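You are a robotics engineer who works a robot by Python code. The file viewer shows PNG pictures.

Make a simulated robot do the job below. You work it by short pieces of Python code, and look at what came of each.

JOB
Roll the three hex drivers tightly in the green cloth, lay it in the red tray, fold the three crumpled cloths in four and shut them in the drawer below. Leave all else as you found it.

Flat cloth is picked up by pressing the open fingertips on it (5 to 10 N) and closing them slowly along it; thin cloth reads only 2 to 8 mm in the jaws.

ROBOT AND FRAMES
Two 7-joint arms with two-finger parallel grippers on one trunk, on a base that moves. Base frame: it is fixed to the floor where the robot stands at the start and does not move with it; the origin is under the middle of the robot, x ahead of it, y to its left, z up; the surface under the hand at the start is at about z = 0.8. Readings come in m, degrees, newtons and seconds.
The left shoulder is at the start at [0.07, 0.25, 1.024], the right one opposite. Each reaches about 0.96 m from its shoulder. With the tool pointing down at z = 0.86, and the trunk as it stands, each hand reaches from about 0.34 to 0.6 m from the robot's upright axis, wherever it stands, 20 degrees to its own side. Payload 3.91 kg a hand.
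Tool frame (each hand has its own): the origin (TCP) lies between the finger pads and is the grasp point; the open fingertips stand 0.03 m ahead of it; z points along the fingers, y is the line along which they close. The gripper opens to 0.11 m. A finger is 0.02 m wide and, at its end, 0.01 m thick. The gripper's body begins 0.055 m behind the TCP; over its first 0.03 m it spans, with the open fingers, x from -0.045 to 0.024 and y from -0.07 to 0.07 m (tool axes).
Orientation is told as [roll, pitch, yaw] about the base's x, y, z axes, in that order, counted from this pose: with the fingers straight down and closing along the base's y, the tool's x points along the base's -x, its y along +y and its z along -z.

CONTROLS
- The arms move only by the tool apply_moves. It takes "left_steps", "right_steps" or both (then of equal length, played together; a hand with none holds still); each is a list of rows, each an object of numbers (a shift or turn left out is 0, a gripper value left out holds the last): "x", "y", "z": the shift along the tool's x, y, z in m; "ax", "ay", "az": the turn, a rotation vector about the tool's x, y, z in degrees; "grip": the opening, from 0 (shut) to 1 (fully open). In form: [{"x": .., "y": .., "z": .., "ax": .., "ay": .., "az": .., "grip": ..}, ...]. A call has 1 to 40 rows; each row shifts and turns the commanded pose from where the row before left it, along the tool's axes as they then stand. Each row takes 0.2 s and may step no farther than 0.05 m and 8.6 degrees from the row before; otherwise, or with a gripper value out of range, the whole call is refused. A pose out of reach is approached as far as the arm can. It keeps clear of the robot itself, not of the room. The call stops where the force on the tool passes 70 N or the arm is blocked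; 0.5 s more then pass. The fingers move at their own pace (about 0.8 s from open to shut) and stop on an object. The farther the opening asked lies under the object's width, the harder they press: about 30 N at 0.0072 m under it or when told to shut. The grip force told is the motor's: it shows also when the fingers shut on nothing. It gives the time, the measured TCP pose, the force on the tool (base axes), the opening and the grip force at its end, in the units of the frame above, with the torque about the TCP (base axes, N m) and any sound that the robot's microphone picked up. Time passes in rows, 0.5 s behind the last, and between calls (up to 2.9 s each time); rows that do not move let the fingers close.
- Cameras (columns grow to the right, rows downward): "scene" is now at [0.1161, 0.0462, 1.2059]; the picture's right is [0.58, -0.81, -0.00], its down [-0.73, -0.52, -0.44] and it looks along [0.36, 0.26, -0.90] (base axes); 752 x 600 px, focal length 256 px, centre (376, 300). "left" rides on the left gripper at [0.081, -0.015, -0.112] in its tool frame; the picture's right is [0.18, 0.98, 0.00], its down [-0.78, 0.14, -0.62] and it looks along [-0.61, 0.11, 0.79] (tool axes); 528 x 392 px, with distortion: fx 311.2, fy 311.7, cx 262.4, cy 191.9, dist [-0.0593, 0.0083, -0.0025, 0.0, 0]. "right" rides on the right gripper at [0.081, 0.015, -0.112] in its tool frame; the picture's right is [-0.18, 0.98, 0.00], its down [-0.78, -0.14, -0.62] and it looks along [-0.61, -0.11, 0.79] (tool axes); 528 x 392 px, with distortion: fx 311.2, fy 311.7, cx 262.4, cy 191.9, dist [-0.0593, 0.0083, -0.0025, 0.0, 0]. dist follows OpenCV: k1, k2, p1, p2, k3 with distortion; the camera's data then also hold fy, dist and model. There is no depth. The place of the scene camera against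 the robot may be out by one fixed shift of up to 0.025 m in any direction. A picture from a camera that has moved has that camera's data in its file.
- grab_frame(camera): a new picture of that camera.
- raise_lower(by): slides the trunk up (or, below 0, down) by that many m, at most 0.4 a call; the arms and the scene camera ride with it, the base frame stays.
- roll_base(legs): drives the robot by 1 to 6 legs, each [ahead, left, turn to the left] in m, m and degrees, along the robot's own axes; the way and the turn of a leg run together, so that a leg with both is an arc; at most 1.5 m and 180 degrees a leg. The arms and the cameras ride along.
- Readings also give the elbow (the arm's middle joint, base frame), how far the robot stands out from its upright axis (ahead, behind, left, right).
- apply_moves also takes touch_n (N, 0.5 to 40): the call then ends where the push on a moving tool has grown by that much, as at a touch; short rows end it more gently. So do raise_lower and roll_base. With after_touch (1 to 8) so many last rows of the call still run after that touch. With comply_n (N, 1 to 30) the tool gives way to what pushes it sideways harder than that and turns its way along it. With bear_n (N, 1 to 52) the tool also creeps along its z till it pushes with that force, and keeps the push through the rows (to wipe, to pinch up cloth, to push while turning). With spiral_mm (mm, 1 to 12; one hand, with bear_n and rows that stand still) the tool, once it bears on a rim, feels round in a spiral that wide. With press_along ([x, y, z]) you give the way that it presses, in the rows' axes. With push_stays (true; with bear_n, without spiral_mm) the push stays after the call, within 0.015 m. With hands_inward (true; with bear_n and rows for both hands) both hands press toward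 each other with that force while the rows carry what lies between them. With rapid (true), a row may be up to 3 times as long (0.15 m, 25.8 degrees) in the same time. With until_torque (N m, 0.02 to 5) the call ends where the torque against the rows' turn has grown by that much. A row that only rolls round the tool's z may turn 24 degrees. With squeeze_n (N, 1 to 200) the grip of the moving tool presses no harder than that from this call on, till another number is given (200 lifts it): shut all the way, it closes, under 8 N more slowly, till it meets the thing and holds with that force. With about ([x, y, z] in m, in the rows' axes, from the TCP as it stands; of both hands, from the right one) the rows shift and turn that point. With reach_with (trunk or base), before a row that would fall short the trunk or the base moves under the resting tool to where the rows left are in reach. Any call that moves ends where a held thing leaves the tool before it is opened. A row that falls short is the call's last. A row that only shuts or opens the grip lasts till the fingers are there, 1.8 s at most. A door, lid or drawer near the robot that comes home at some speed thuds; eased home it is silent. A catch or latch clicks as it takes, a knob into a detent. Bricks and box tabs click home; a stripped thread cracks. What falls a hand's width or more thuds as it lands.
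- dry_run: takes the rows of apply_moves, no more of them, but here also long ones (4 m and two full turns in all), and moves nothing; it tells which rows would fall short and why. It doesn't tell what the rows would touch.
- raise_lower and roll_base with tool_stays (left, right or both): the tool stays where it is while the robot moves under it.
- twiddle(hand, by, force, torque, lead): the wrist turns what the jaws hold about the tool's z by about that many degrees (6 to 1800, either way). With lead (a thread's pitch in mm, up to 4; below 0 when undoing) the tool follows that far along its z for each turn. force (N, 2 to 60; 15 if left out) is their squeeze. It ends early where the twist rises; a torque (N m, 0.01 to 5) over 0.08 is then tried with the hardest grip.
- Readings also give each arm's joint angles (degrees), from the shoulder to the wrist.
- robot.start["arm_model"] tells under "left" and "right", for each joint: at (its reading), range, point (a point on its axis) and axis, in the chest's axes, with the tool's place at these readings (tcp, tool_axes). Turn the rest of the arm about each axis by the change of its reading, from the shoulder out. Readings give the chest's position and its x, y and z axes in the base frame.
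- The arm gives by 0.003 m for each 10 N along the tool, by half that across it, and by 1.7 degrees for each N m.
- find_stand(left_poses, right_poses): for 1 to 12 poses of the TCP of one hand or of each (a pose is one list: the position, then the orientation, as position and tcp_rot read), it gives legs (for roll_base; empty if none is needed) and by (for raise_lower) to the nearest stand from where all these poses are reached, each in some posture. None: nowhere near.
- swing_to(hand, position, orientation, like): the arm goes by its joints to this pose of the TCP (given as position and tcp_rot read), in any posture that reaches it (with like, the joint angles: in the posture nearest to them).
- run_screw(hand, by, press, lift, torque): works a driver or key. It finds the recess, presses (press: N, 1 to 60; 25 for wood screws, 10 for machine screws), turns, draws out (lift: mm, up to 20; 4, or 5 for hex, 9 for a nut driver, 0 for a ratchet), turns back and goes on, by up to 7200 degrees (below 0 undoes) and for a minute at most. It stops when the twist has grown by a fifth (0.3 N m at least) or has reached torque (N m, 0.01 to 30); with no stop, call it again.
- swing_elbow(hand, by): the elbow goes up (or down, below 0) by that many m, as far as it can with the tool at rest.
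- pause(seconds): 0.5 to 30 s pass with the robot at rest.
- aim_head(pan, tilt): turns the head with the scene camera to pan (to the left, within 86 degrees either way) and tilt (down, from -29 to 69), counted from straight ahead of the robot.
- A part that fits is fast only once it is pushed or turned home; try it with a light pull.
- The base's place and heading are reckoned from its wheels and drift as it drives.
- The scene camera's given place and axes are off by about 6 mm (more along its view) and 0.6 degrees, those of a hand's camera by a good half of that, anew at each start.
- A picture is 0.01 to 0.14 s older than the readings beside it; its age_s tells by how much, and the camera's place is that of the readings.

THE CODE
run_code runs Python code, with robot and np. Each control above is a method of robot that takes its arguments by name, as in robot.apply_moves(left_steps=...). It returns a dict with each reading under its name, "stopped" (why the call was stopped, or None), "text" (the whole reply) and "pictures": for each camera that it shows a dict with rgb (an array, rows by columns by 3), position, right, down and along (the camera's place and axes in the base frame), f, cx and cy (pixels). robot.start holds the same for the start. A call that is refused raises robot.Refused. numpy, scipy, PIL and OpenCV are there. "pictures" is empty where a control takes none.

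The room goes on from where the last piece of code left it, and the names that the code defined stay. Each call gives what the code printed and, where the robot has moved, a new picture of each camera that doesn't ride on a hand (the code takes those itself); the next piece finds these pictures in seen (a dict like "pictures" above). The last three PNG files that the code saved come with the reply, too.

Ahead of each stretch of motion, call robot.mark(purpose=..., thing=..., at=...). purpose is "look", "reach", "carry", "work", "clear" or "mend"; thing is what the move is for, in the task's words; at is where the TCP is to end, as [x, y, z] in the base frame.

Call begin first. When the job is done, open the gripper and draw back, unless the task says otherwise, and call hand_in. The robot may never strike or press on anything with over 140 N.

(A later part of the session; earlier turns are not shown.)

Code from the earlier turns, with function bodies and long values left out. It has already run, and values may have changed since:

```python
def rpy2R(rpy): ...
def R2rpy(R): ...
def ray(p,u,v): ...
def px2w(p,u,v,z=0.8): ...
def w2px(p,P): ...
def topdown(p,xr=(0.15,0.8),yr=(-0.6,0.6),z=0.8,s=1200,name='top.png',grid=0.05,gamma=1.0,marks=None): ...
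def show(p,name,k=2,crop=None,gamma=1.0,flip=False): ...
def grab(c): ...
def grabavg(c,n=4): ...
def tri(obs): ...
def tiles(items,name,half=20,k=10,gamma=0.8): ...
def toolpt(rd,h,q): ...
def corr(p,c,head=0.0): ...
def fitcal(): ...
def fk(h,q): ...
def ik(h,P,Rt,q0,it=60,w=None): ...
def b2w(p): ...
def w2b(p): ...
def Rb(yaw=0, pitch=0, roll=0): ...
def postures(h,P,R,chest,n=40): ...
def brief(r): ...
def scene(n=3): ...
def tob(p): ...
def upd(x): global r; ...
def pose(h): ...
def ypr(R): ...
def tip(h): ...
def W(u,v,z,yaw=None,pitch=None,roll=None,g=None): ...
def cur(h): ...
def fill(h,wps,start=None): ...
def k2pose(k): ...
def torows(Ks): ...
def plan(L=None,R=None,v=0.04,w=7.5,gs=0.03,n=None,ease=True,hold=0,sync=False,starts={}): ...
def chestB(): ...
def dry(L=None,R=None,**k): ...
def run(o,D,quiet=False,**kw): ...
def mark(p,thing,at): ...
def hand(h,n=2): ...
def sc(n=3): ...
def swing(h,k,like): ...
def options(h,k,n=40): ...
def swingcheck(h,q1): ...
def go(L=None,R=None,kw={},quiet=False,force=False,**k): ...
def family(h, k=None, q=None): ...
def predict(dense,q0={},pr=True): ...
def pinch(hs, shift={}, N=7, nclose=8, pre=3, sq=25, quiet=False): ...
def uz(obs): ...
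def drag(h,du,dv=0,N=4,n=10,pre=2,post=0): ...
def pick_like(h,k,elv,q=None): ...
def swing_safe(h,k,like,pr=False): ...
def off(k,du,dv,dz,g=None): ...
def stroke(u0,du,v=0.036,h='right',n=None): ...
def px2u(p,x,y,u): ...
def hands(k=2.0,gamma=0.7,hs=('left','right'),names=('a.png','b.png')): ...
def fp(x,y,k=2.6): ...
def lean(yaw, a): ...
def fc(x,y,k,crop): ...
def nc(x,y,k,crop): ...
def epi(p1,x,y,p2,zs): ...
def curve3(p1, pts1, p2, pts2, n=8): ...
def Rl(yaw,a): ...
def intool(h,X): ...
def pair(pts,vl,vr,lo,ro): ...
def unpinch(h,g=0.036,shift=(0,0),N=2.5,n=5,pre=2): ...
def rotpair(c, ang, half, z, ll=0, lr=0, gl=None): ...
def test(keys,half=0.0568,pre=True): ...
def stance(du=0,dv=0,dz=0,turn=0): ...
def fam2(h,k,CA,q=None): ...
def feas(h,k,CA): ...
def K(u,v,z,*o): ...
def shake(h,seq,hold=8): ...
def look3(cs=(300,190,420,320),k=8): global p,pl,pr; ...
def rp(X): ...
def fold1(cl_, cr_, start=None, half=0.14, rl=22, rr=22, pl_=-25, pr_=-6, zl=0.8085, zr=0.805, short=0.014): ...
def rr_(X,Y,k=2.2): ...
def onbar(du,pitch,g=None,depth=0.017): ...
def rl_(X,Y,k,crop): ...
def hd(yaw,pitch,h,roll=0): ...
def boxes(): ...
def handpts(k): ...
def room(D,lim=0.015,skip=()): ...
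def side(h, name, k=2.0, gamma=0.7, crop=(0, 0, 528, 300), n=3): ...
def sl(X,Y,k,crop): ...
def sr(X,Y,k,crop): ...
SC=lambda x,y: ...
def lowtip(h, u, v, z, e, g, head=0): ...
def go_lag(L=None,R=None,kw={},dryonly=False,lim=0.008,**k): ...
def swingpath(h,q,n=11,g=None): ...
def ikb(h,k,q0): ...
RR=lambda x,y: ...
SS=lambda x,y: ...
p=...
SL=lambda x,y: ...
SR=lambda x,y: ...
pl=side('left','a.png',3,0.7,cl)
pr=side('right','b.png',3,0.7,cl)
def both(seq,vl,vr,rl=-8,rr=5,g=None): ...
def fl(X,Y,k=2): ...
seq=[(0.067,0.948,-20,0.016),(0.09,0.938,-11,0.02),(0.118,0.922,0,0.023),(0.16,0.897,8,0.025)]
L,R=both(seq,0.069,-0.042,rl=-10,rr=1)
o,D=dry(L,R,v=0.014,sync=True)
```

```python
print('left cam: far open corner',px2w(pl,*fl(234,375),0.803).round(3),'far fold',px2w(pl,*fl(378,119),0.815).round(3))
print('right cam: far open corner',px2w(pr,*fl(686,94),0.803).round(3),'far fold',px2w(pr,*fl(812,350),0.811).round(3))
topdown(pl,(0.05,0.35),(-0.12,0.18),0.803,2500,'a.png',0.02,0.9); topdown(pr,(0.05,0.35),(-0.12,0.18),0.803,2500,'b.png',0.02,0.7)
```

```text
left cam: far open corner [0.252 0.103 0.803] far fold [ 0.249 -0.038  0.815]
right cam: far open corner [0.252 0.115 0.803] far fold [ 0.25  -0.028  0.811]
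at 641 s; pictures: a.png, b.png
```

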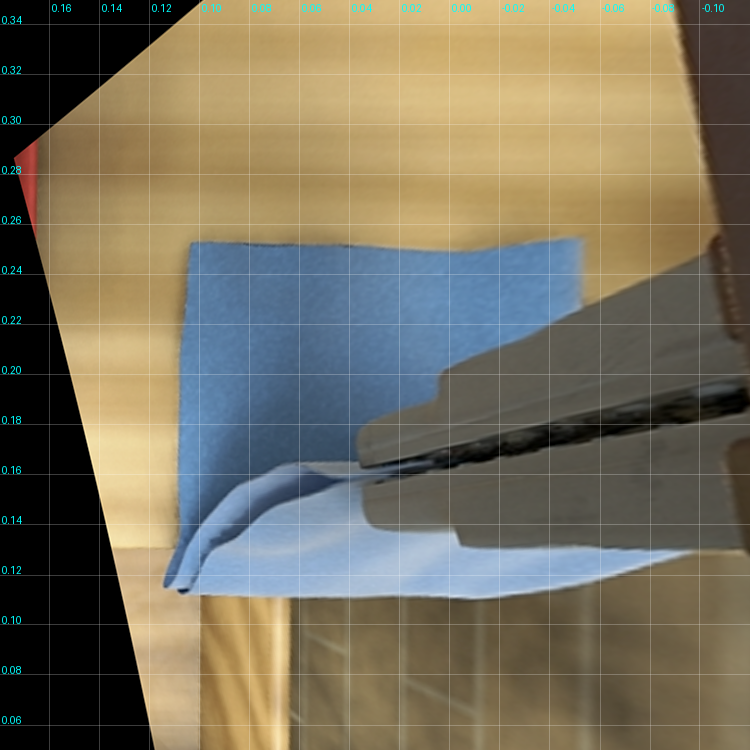

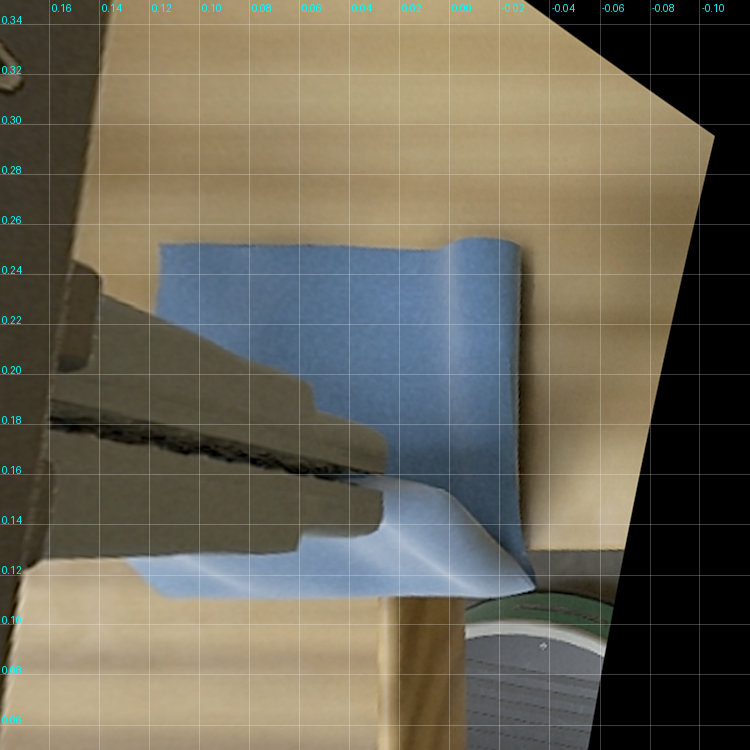

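```python
seq=[(0.198,0.862,14,0.025),(0.222,0.83,19,0.025),(0.231,0.816,22,0.025)]
L,R=both(seq,0.069,-0.042,rl=-10,rr=1)
R[-1][2]=0.820; R[-2][2]=0.833
o,D=dry(L,R,v=0.014,sync=True); room(D,0.02)
go(L,R,v=0.014,sync=True,hold=1)
look3(cs=(280,220,460,400),k=5)
```

```text
10 rows: every row is in reach
 model left err 0.0001 elbow v 0.41 0.49 zmin 1.13 j6 81 end [0.09 0.41 1.13] [ 48.  16. -72.  61.  76. -80. -39.]
 model right err 0.0001 elbow v -0.17 -0.12 zmin 1.02 j6 114 end [-0.04 -0.12  1.08] [  38.   -4.  -34.   49.   25. -105.  -72.]
  shelf distance 0.405
  left {'fingers/bench': (0.01, 10)}
  right {'fingers/bench': (0.0155, 10)}
  hands apart 0.038 10
t=644.6 stop=None base=[-0.2985, 0.1901, -18.6] chest z=1.3835
 left: P[0.2425 0.0988 0.8438] tip[0.2315 0.0935 0.8164] rpy[-22.2  -9.6 -86.4] F[-0.1 -0.5 -0.1] op=0.0024 gf=30.5 el[0.09 0.42 1.12] q[ 47  16 -71  63  75 -80 -38]
 right: P[ 0.2419 -0.0174  0.8486] tip[ 0.2306 -0.017   0.8208] rpy[22.1 -0.7 89.7] F[-1.2  0.6 -0.5] op=0.0021 gf=29.9 el[-0.04 -0.12  1.08] q[  37   -4  -33   51   24 -106  -72]
  | left joints allow a turn about the tool's z of: [130.0, -230.0]
  | right joints allow a turn about the tool's z of: [130.0, -110.0]
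  | stops so far: 1
at 645 s; pictures: scene, a.png, b.png, c.png
```

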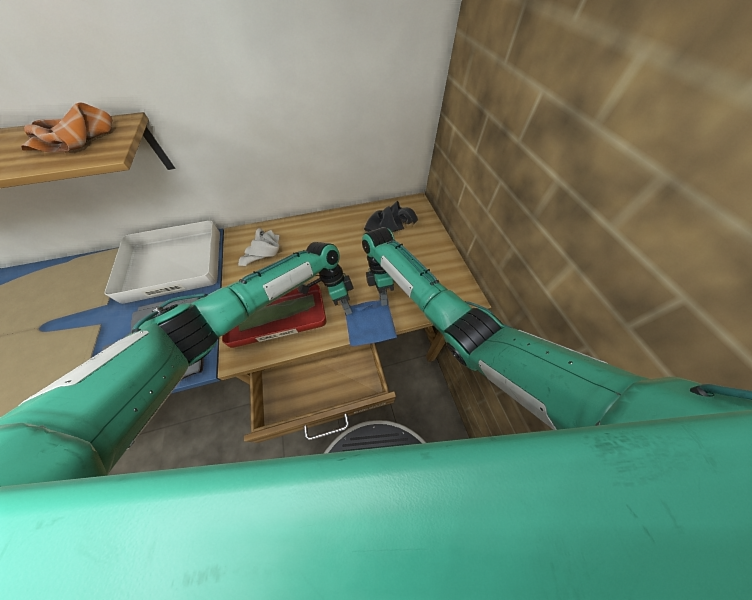

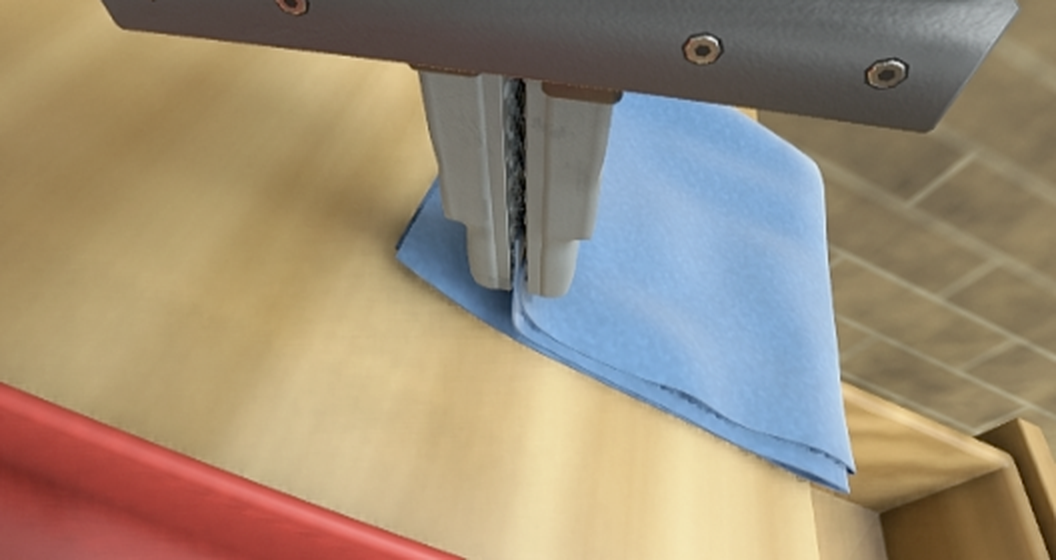

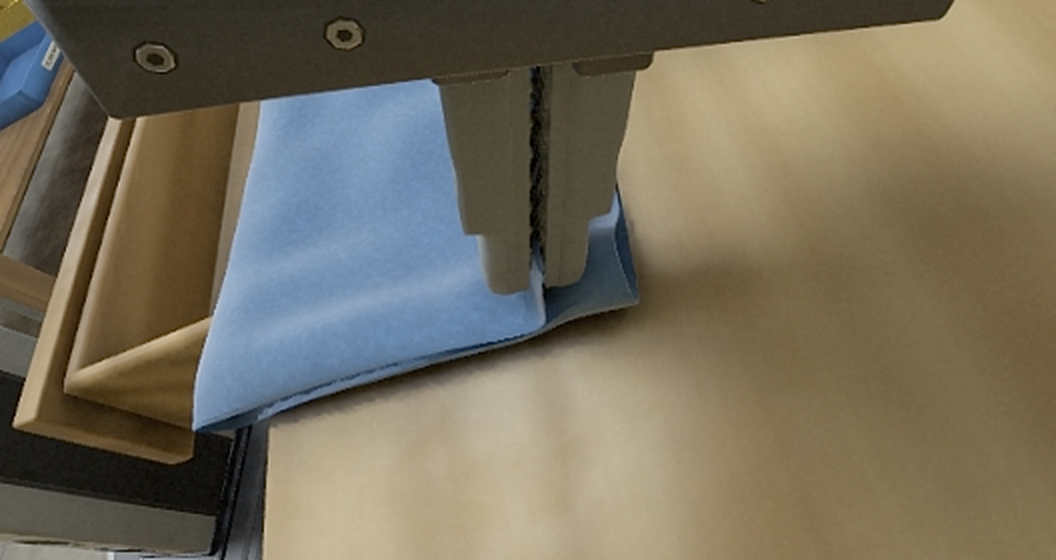

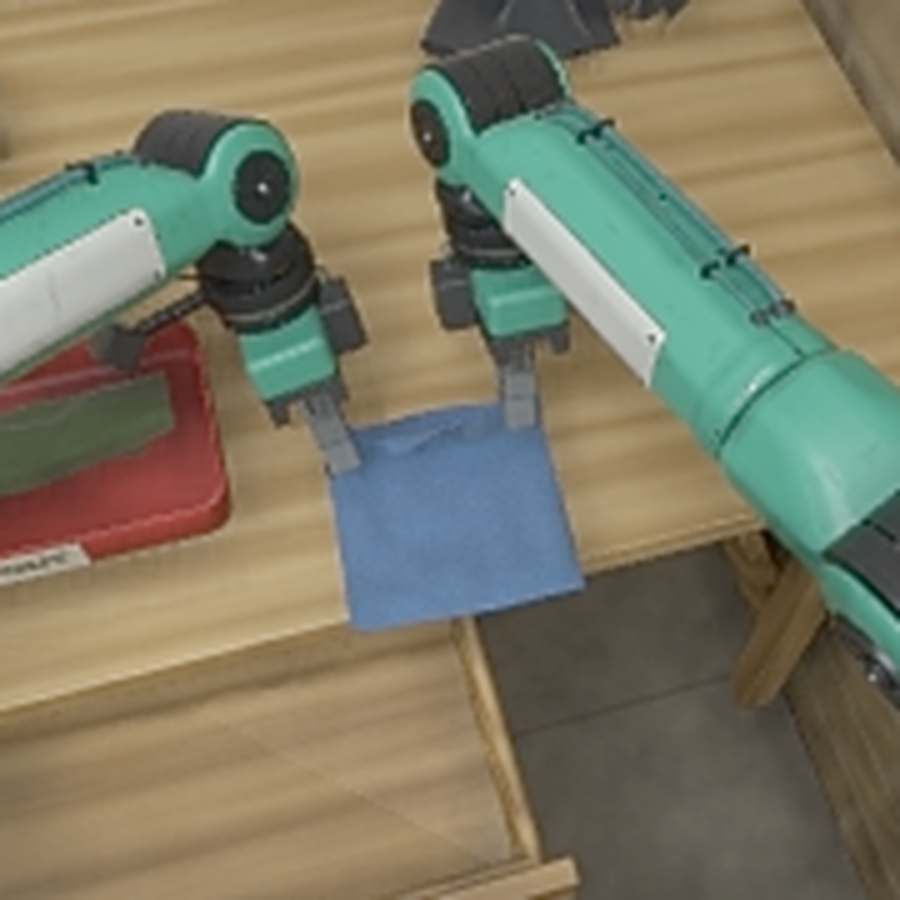

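```python
print('left cam: far open corner',px2w(pl,*fl(396,255),0.803).round(3),'spine corner',px2w(pl,*fl(850,491),0.803).round(3), 'edge',px2w(pl,*fl(812,520),0.801).round(3))
print('right cam: far fold',px2w(pr,*fl(639,302),0.806).round(3),'spine',px2w(pr,*fl(194,430),0.805).round(3),'edge',px2w(pr,*fl(268,470),0.801).round(3))
topdown(p,(0.05,0.35),(-0.12,0.18),0.808,2500,'a.png',0.02,0.8)
```

```text
left cam: far open corner [0.263 0.098 0.803] spine corner [0.119 0.115 0.803] edge [0.133 0.126 0.801]
right cam: far fold [ 0.252 -0.03   0.806] spine [ 0.104 -0.022  0.805] edge [ 0.132 -0.041  0.801]
at 645 s; pictures: a.png
```

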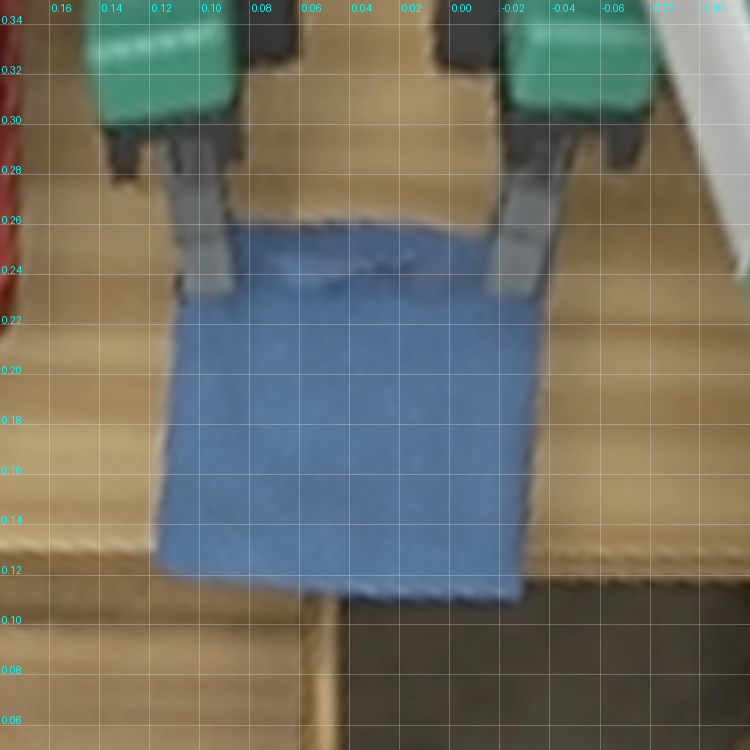

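```python
mark('clear','blue cloth',[0.28,0.1,0.89])
L=[W(0.2315,0.094,0.816,-90,22,-10,0.012),W(0.238,0.094,0.817,-90,22,-10,0.02),W(0.252,0.094,0.822,-90,22,-10,0.024),W(0.262,0.098,0.86,-90,14,-10,0.035)]
R=[W(0.231,-0.017,0.820,90,22,1,0.012),W(0.238,-0.017,0.821,90,22,1,0.02),W(0.252,-0.017,0.826,90,22,1,0.024),W(0.262,-0.022,0.864,90,14,1,0.035)]
go(L,R,v=0.012,gs=0.005,sync=True)
look3(cs=(280,220,460,400),k=5)
```

```text
t=647.5 stop=None base=[-0.2985, 0.1901, -18.6] chest z=1.3833
 left: P[0.2696 0.1032 0.8887] tip[0.2624 0.0982 0.86  ] rpy[-14.5  -9.3 -87.2] F[-0.4 -0.7 -0.6] op=0.0354 gf=0.0 el[0.11 0.44 1.15] q[ 51  19 -72  70  72 -80 -33]
 right: P[ 0.27   -0.0231  0.8931] tip[ 0.2627 -0.0227  0.864 ] rpy[14.  -0.7 89.4] F[-0.7  0.3 -0.4] op=0.0354 gf=0.1 el[-0.04 -0.14  1.08] q[  38   -2  -33   59   23 -106  -70]
  | left joints allow a turn about the tool's z of: [140.0, -230.0]
  | right joints allow a turn about the tool's z of: [110.0, -110.0]
  | stops so far: 1
at 647 s; pictures: scene, a.png, b.png, c.png
```

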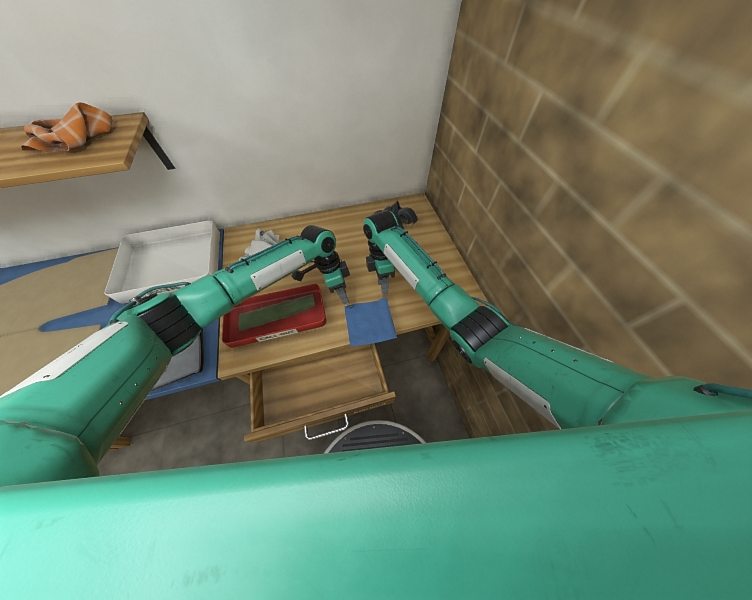

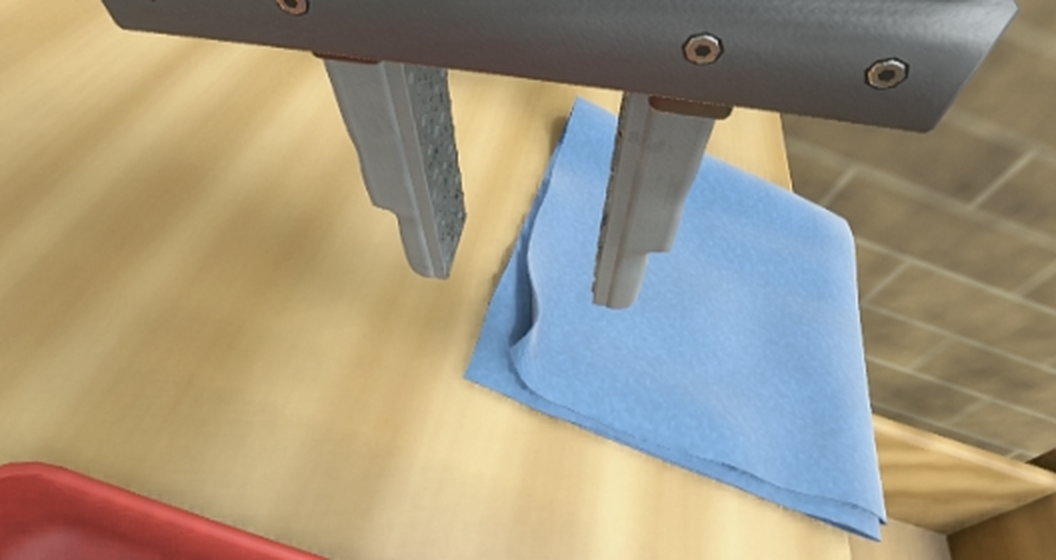

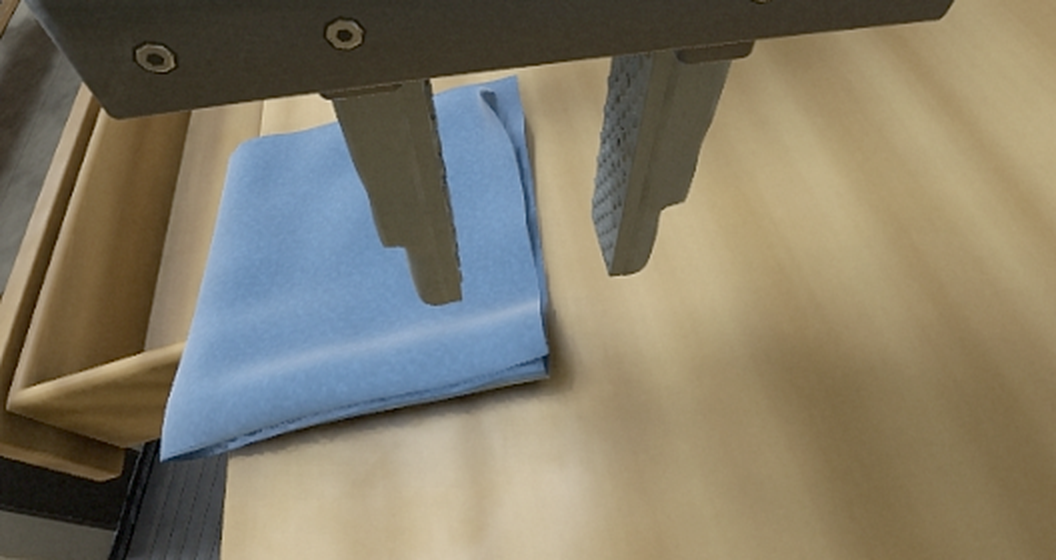

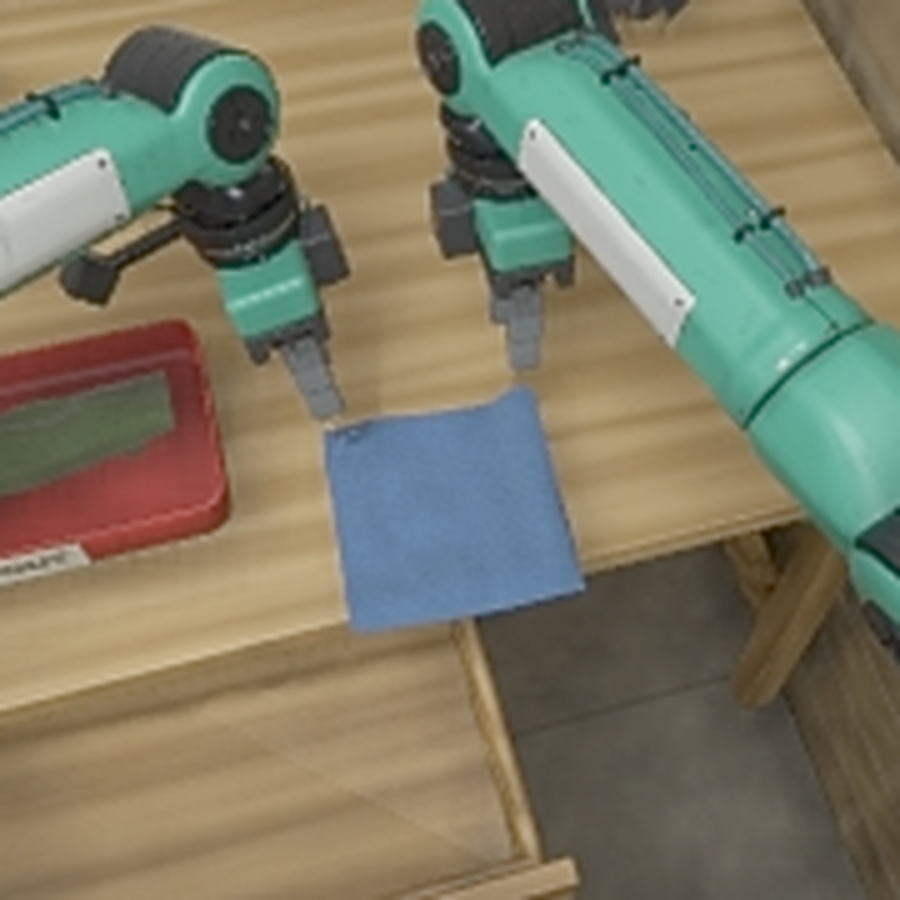

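```python
topdown(p,(0.05,0.35),(-0.12,0.18),0.808,2500,'a.png',0.02,0.8)
L=[W(0.19,0.085,0.895,-90,-15,-8,0.04),W(0.10,0.06,0.868,-90,-48,-5,0.045),W(0.078,0.049,0.83,-90,-60,-2,0.045),lowtip('left',0.088,0.046,0.793,28,0.045,-3)]
R=[W(0.245,-0.07,0.91,90,-5,0,0.035),W(0.20,-0.13,0.95,90,-35,-6,0.035)]
o,D=dry(L,R,v=0.03); room(D,0.02)
```

```text
13 rows: every row is in reach
 model left err 0.0001 elbow v 0.38 0.48 zmin 1.05 j6 99 end [0.01 0.38 1.05] [  34.    9. -108.   89.  -27.  -95.   24.]
 model right err 0.0 elbow v -0.27 -0.14 zmin 1.02 j6 106 end [-0.24 -0.27  1.02] [ 11.  22. -31. 114.   4. -82. -62.]
 GUARD ['right elbow at wall']
  shelf distance 0.382
  left {}
  right {}
  hands apart 0.046 0
at 647 s; pictures: scene, a.png
```

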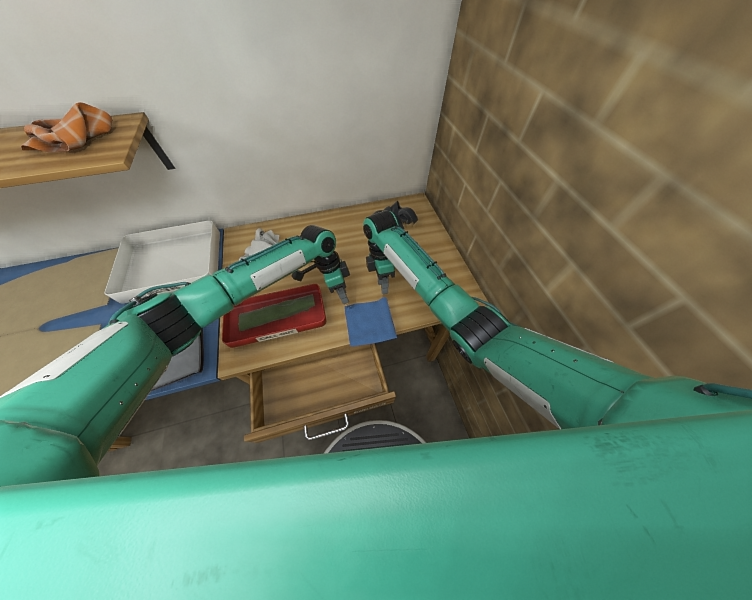

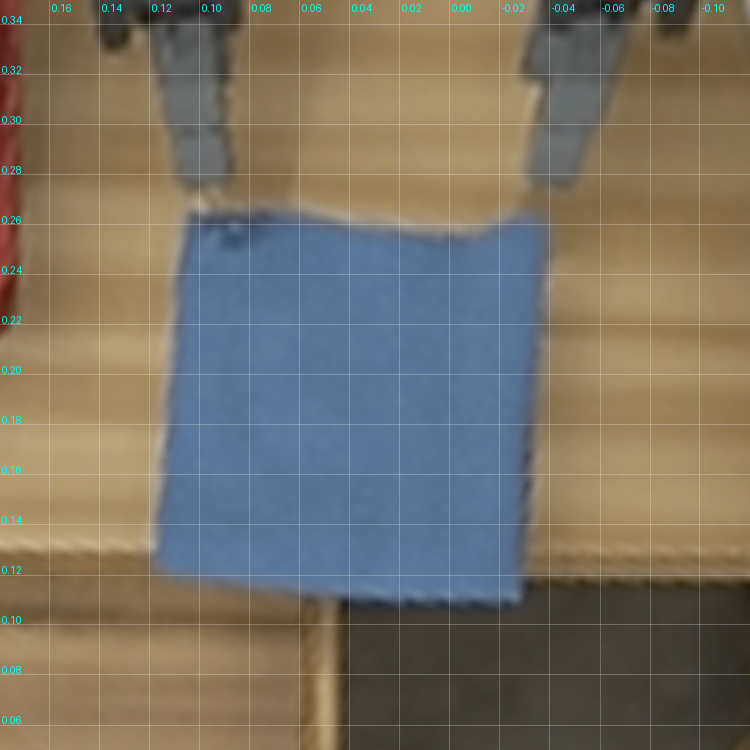

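```python
for R in ([W(0.28,-0.06,0.90,90,-2,-3,0.035),W(0.30,-0.11,0.93,90,-25,-10,0.035)],[W(0.27,-0.06,0.90,90,-2,-5,0.035),W(0.26,-0.12,0.93,85,-30,-16,0.035)]):
    o,D=dry(L,R,v=0.03); room(D,0.02)
```

```text
13 rows: every row is in reach
 model left err 0.0001 elbow v 0.38 0.48 zmin 1.05 j6 99 end [0.01 0.38 1.05] [  34.    9. -108.   89.  -27.  -95.   24.]
 model right err 0.0001 elbow v -0.23 -0.14 zmin 1.04 j6 106 end [-0.12 -0.23  1.04] [ 28.  13. -36.  91.   7. -88. -64.]
  shelf distance 0.382
  left {}
  right {}
  hands apart 0.046 0
13 rows: every row is in reach
 model left err 0.0001 elbow v 0.38 0.48 zmin 1.05 j6 99 end [0.01 0.38 1.05] [  34.    9. -108.   89.  -27.  -95.   24.]
 model right err 0.0002 elbow v -0.24 -0.14 zmin 1.03 j6 106 end [-0.16 -0.24  1.03] [ 22.  15. -38.  99.  -3. -88. -54.]
  shelf distance 0.382
  left {}
  right {}
  hands apart 0.046 0
at 647 s; pictures: scene
```

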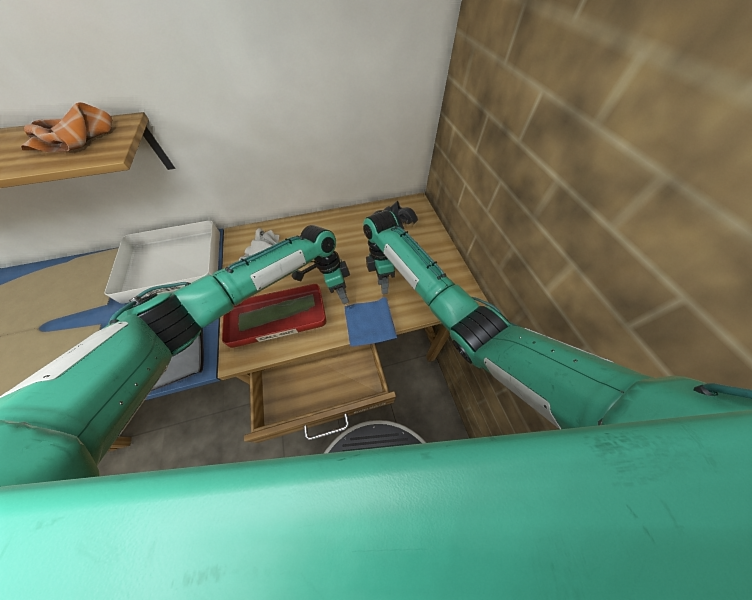

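```python
mark('reach','blue cloth',[0.07,0.046,0.83])
R=[W(0.28,-0.06,0.90,90,-2,-3,0.035),W(0.31,-0.125,0.93,90,-25,-8,0.035)]
go(L,R,v=0.03,hold=1)
look3(cs=(280,220,460,400),k=5)
```

```text
t=651.3 stop=None base=[-0.2985, 0.1901, -18.6] chest z=1.3839
 left: P[0.0715 0.0469 0.8263] tip[0.098  0.0453 0.8122] rpy[ 62.   -0.3 -93.2] F[-0.  -0.4 -0.2] op=0.0444 gf=0.0 el[0.01 0.39 1.05] q[  34   10 -108   89  -28  -95   24]
 right: P[ 0.2974 -0.1205  0.9567] tip[ 0.3099 -0.1245  0.9297] rpy[-25.1   6.9  86.6] F[ 0.1 -0.4 -0.3] op=0.0354 gf=0.1 el[-0.12 -0.23  1.05] q[ 28  13 -33  90   9 -86 -67]
  | left joints allow a turn about the tool's z of: [230.0, -180.0]
  | right joints allow a turn about the tool's z of: [90.0, -170.0]
  | stops so far: 1
at 651 s; pictures: scene, a.png, b.png, c.png
```

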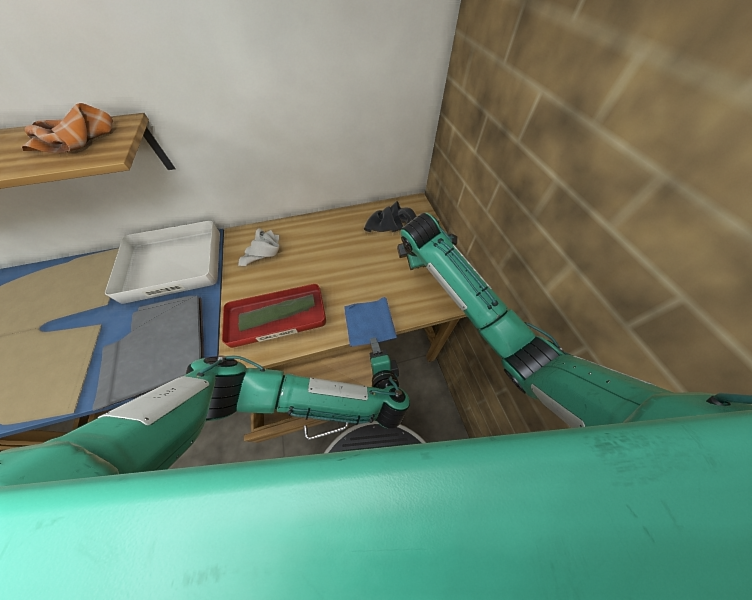

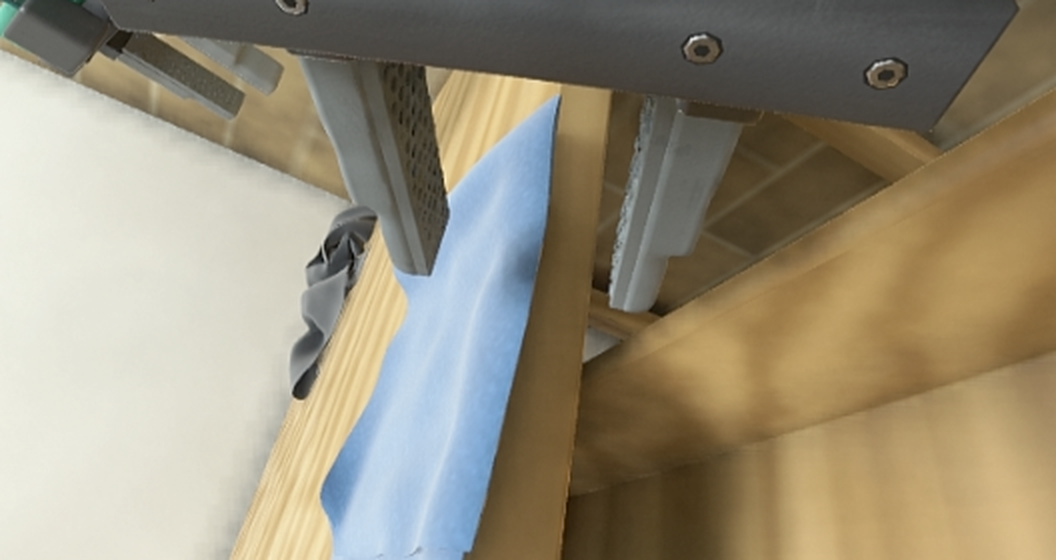

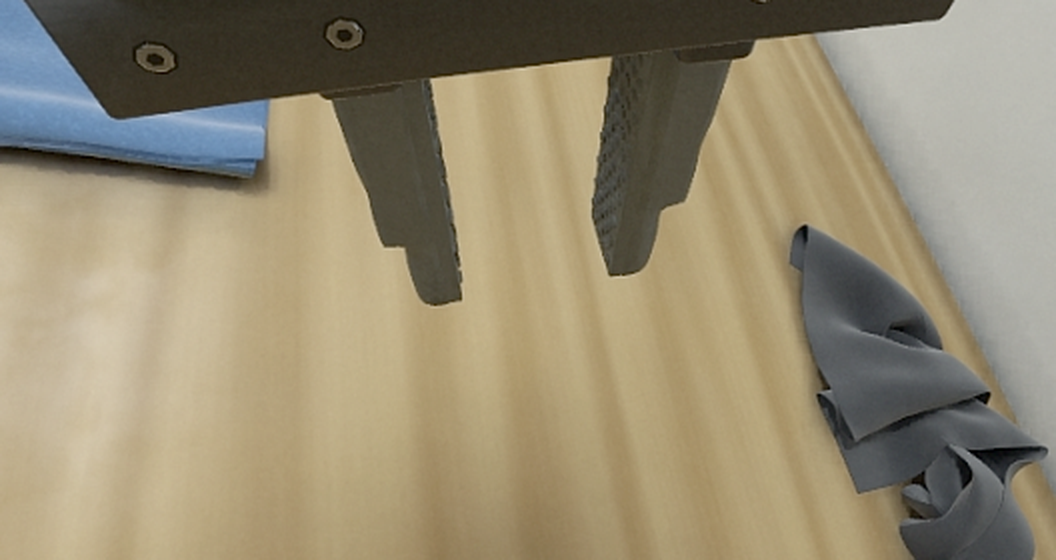

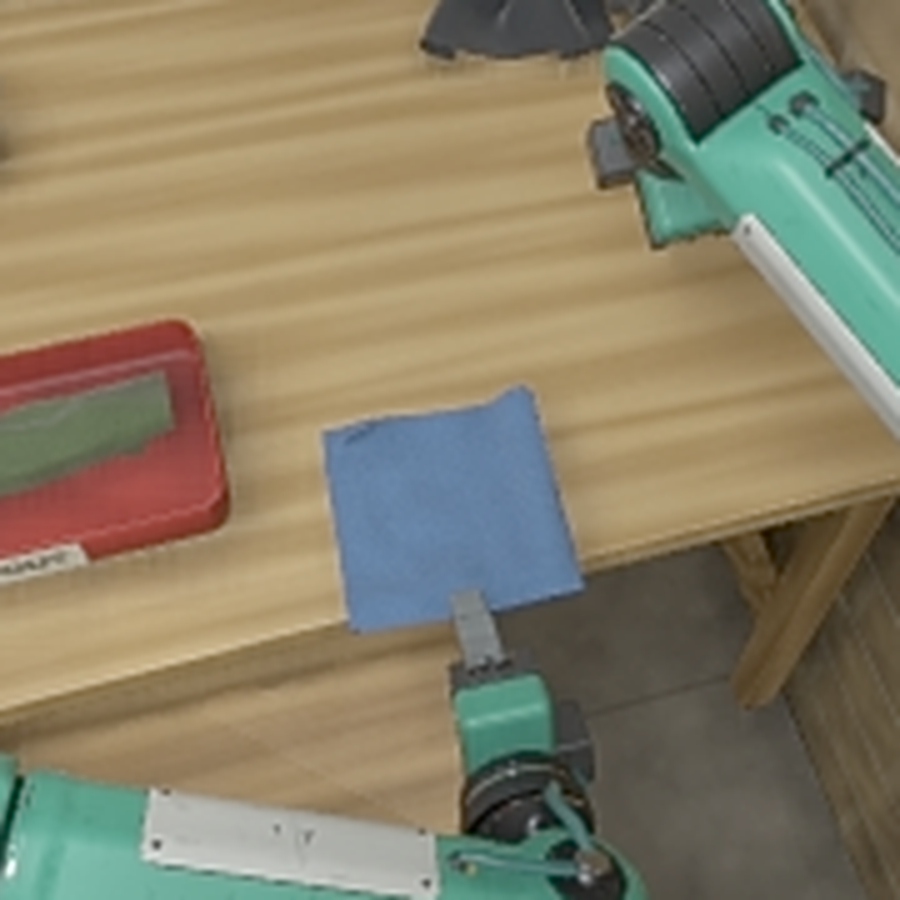

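```python
for X,Y in ((558,100),(545,230),(525,330),(500,430),(474,545)): print(px2u(pl,*fl(X,Y),0.111).round(3))
hh=-3
L=[lowtip('left',0.105,0.045,0.786,28,0.044,hh),lowtip('left',0.124,0.044,0.788,28,0.04,hh),lowtip('left',0.1255,0.044,0.805,28,0.03,hh),lowtip('left',0.129,0.044,0.812,28,0.022,hh),lowtip('left',0.135,0.044,0.815,28,0.016,hh),lowtip('left',0.135,0.044,0.817,28,0.0,hh)]
o,D=go_lag(L,v=0.009,gs=0.008,dryonly=True)
```

```text
[ 0.111 -0.033  0.807]
[0.111 0.023 0.803]
[0.111 0.057 0.804]
[0.111 0.085 0.806]
[0.111 0.11  0.807]
14 every row is in reach
 model left err 0.0001 elbow v 0.38 0.39 zmin 1.05 j6 95 end [0.02 0.39 1.06] [  36.   10. -106.   87.  -25.  -92.   23.]
  shelf distance 0.515
  left {'fingers/bench': (0.003, 8)}
at 651 s; pictures: scene
```

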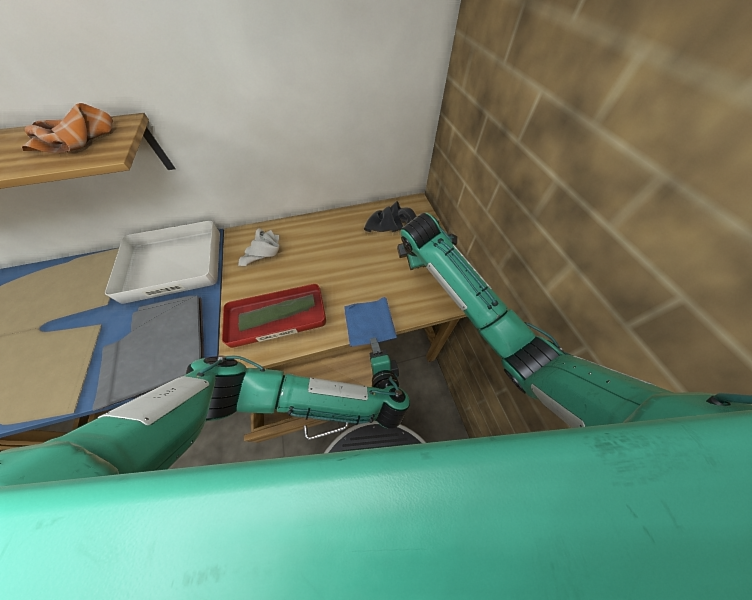

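```python
mark('reach','blue cloth',[0.109,0.045,0.831])
go_lag(L,v=0.009,gs=0.008)
look3(cs=(300,260,440,400),k=6)
```

```text
14 every row is in reach
 model left err 0.0001 elbow v 0.38 0.39 zmin 1.05 j6 95 end [0.02 0.39 1.06] [  36.   10. -106.   87.  -25.  -92.   23.]
  shelf distance 0.515
  left {'fingers/bench': (0.003, 8)}
t=659.4 stop=None base=[-0.2985, 0.1901, -18.6] chest z=1.3843
 left: P[0.1086 0.0455 0.8311] tip[0.1351 0.044  0.8171] rpy[ 62.2   0.3 -93.2] F[ 0.2 -0.5  0.2] op=0.0042 gf=7.7 el[0.02 0.39 1.06] q[  36   10 -106   88  -26  -92   23]
 right: P[ 0.2974 -0.1204  0.9567] tip[ 0.3099 -0.1244  0.9297] rpy[-25.1   6.9  86.6] F[ 0.2 -0.4 -0.4] op=0.0354 gf=0.2 el[-0.12 -0.23  1.05] q[ 28  13 -33  90   9 -86 -66]
  | left joints allow a turn about the tool's z of: [230.0, -180.0]
  | stops so far: 1
at 659 s; pictures: scene, a.png, b.png, c.png
```

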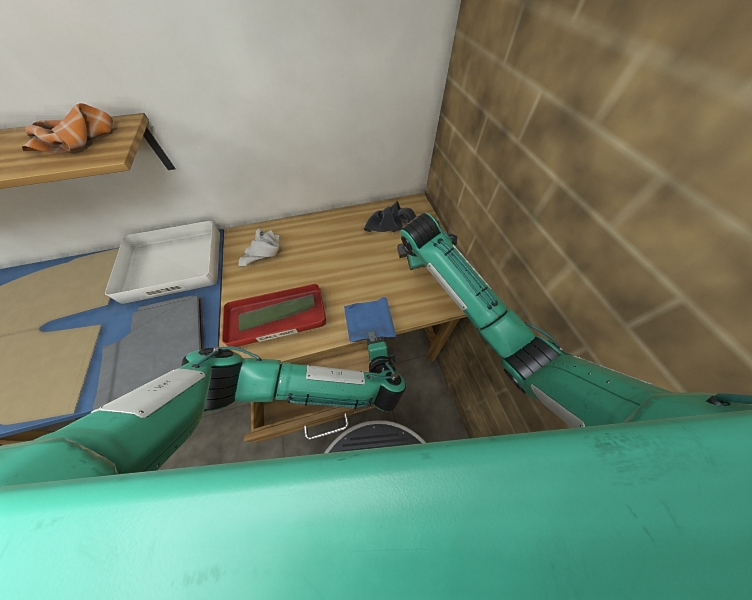

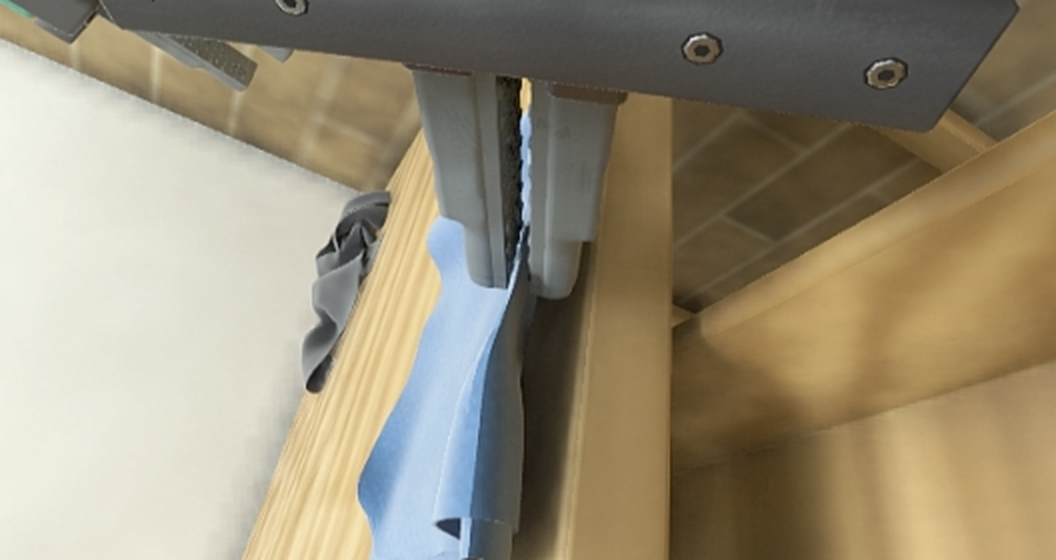

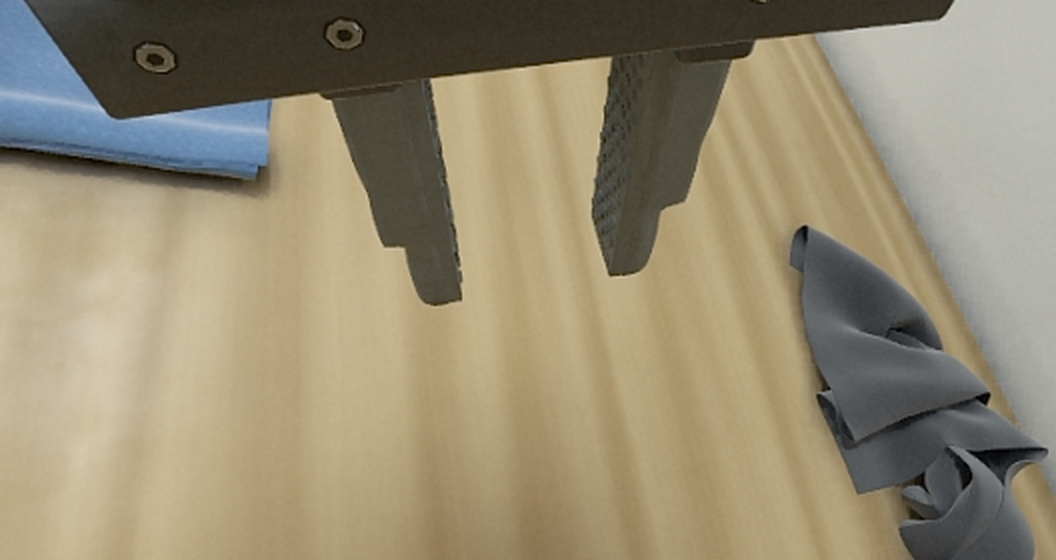

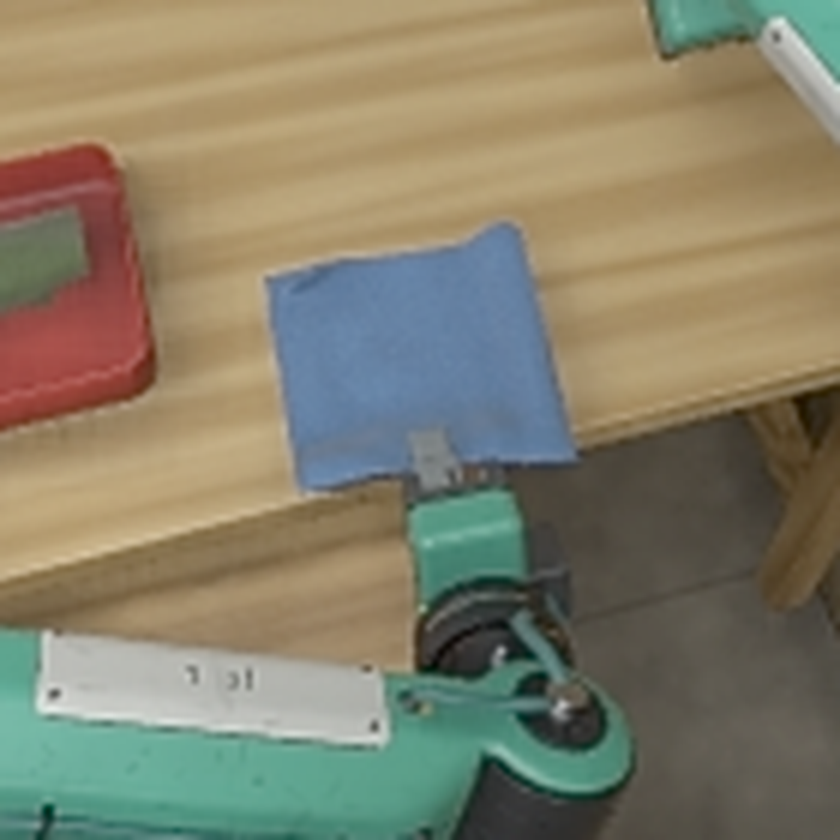

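```python
A=[W(0.135,0.046,0.865,-90,-50,-2,0),W(0.15,0.052,0.925,-88,-28,-1,0),W(0.145,0.065,0.968,-80,-12,0,0),W(0.09,0.105,0.975,-58,-4,0,0),W(0.056,0.13,0.965,-42,0,0,0)]
B=[W(0.053,0.128,0.90,-35,0,0),W(0.053,0.10,0.862,-10,0,0),W(0.053,0.075,0.84,0,0,0)]
C=[W(0.053,0.085,0.815,0,0,-3),W(0.053,0.12,0.775,0,0,-12),W(0.053,0.165,0.735,0,0,-22),W(0.053,0.205,0.706,0,0,-30)]
o,D=dry(A+B+C,v=0.025); room(D,0.03)
```

```text
31 rows: every row is in reach
 model left err 0.0 elbow v 0.39 0.58 zmin 1.01 j6 113 end [-0.15  0.58  1.05] [  1.  34. -47.  93.  49. -47.  40.]
  shelf distance 0.448
  left {'body/drawer right': (0.0298, 0), 'cam/drawer front': (0.0238, 31), 'fingers/drawer floor': (0.0115, 31), 'fingers/bench': (0.0081, 0)}
at 659 s; pictures: scene
```

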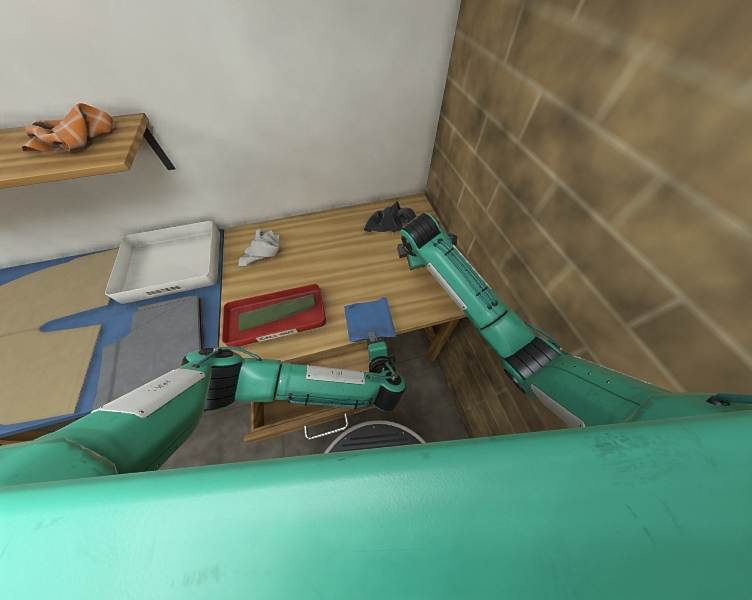

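```python
mark('carry','blue cloth',[0.053,0.22,0.732])
go(A,v=0.018,w=6,hold=2)
look3(cs=(260,240,460,440),k=5)
show(pl,'a.png',k=2,gamma=0.8,flip=True); show(pr,'b.png',k=2,gamma=0.7,flip=True)
```

```text
t=663.7 stop=None base=[-0.2985, 0.1901, -18.6] chest z=1.3838
 left: P[0.0552 0.1307 0.9944] tip[0.0552 0.1306 0.9644] rpy[ -0.1  -0.1 -41.9] F[-0.1 -0.7 -0.2] op=0.0039 gf=7.8 el[0.06 0.5  1.11] q[  41   27  -73  122   48 -104   51]
 right: P[ 0.2975 -0.1201  0.9564] tip[ 0.31   -0.1242  0.9294] rpy[-25.1   7.   86.6] F[ 0.7 -0.5 -0.4] op=0.0354 gf=0.1 el[-0.12 -0.23  1.05] q[ 28  13 -33  90   9 -86 -66]
  | left joints allow a turn about the tool's z of: [250.0, -130.0]
  | stops so far: 1
at 665 s; pictures: scene, c.png, a.png, b.png
```

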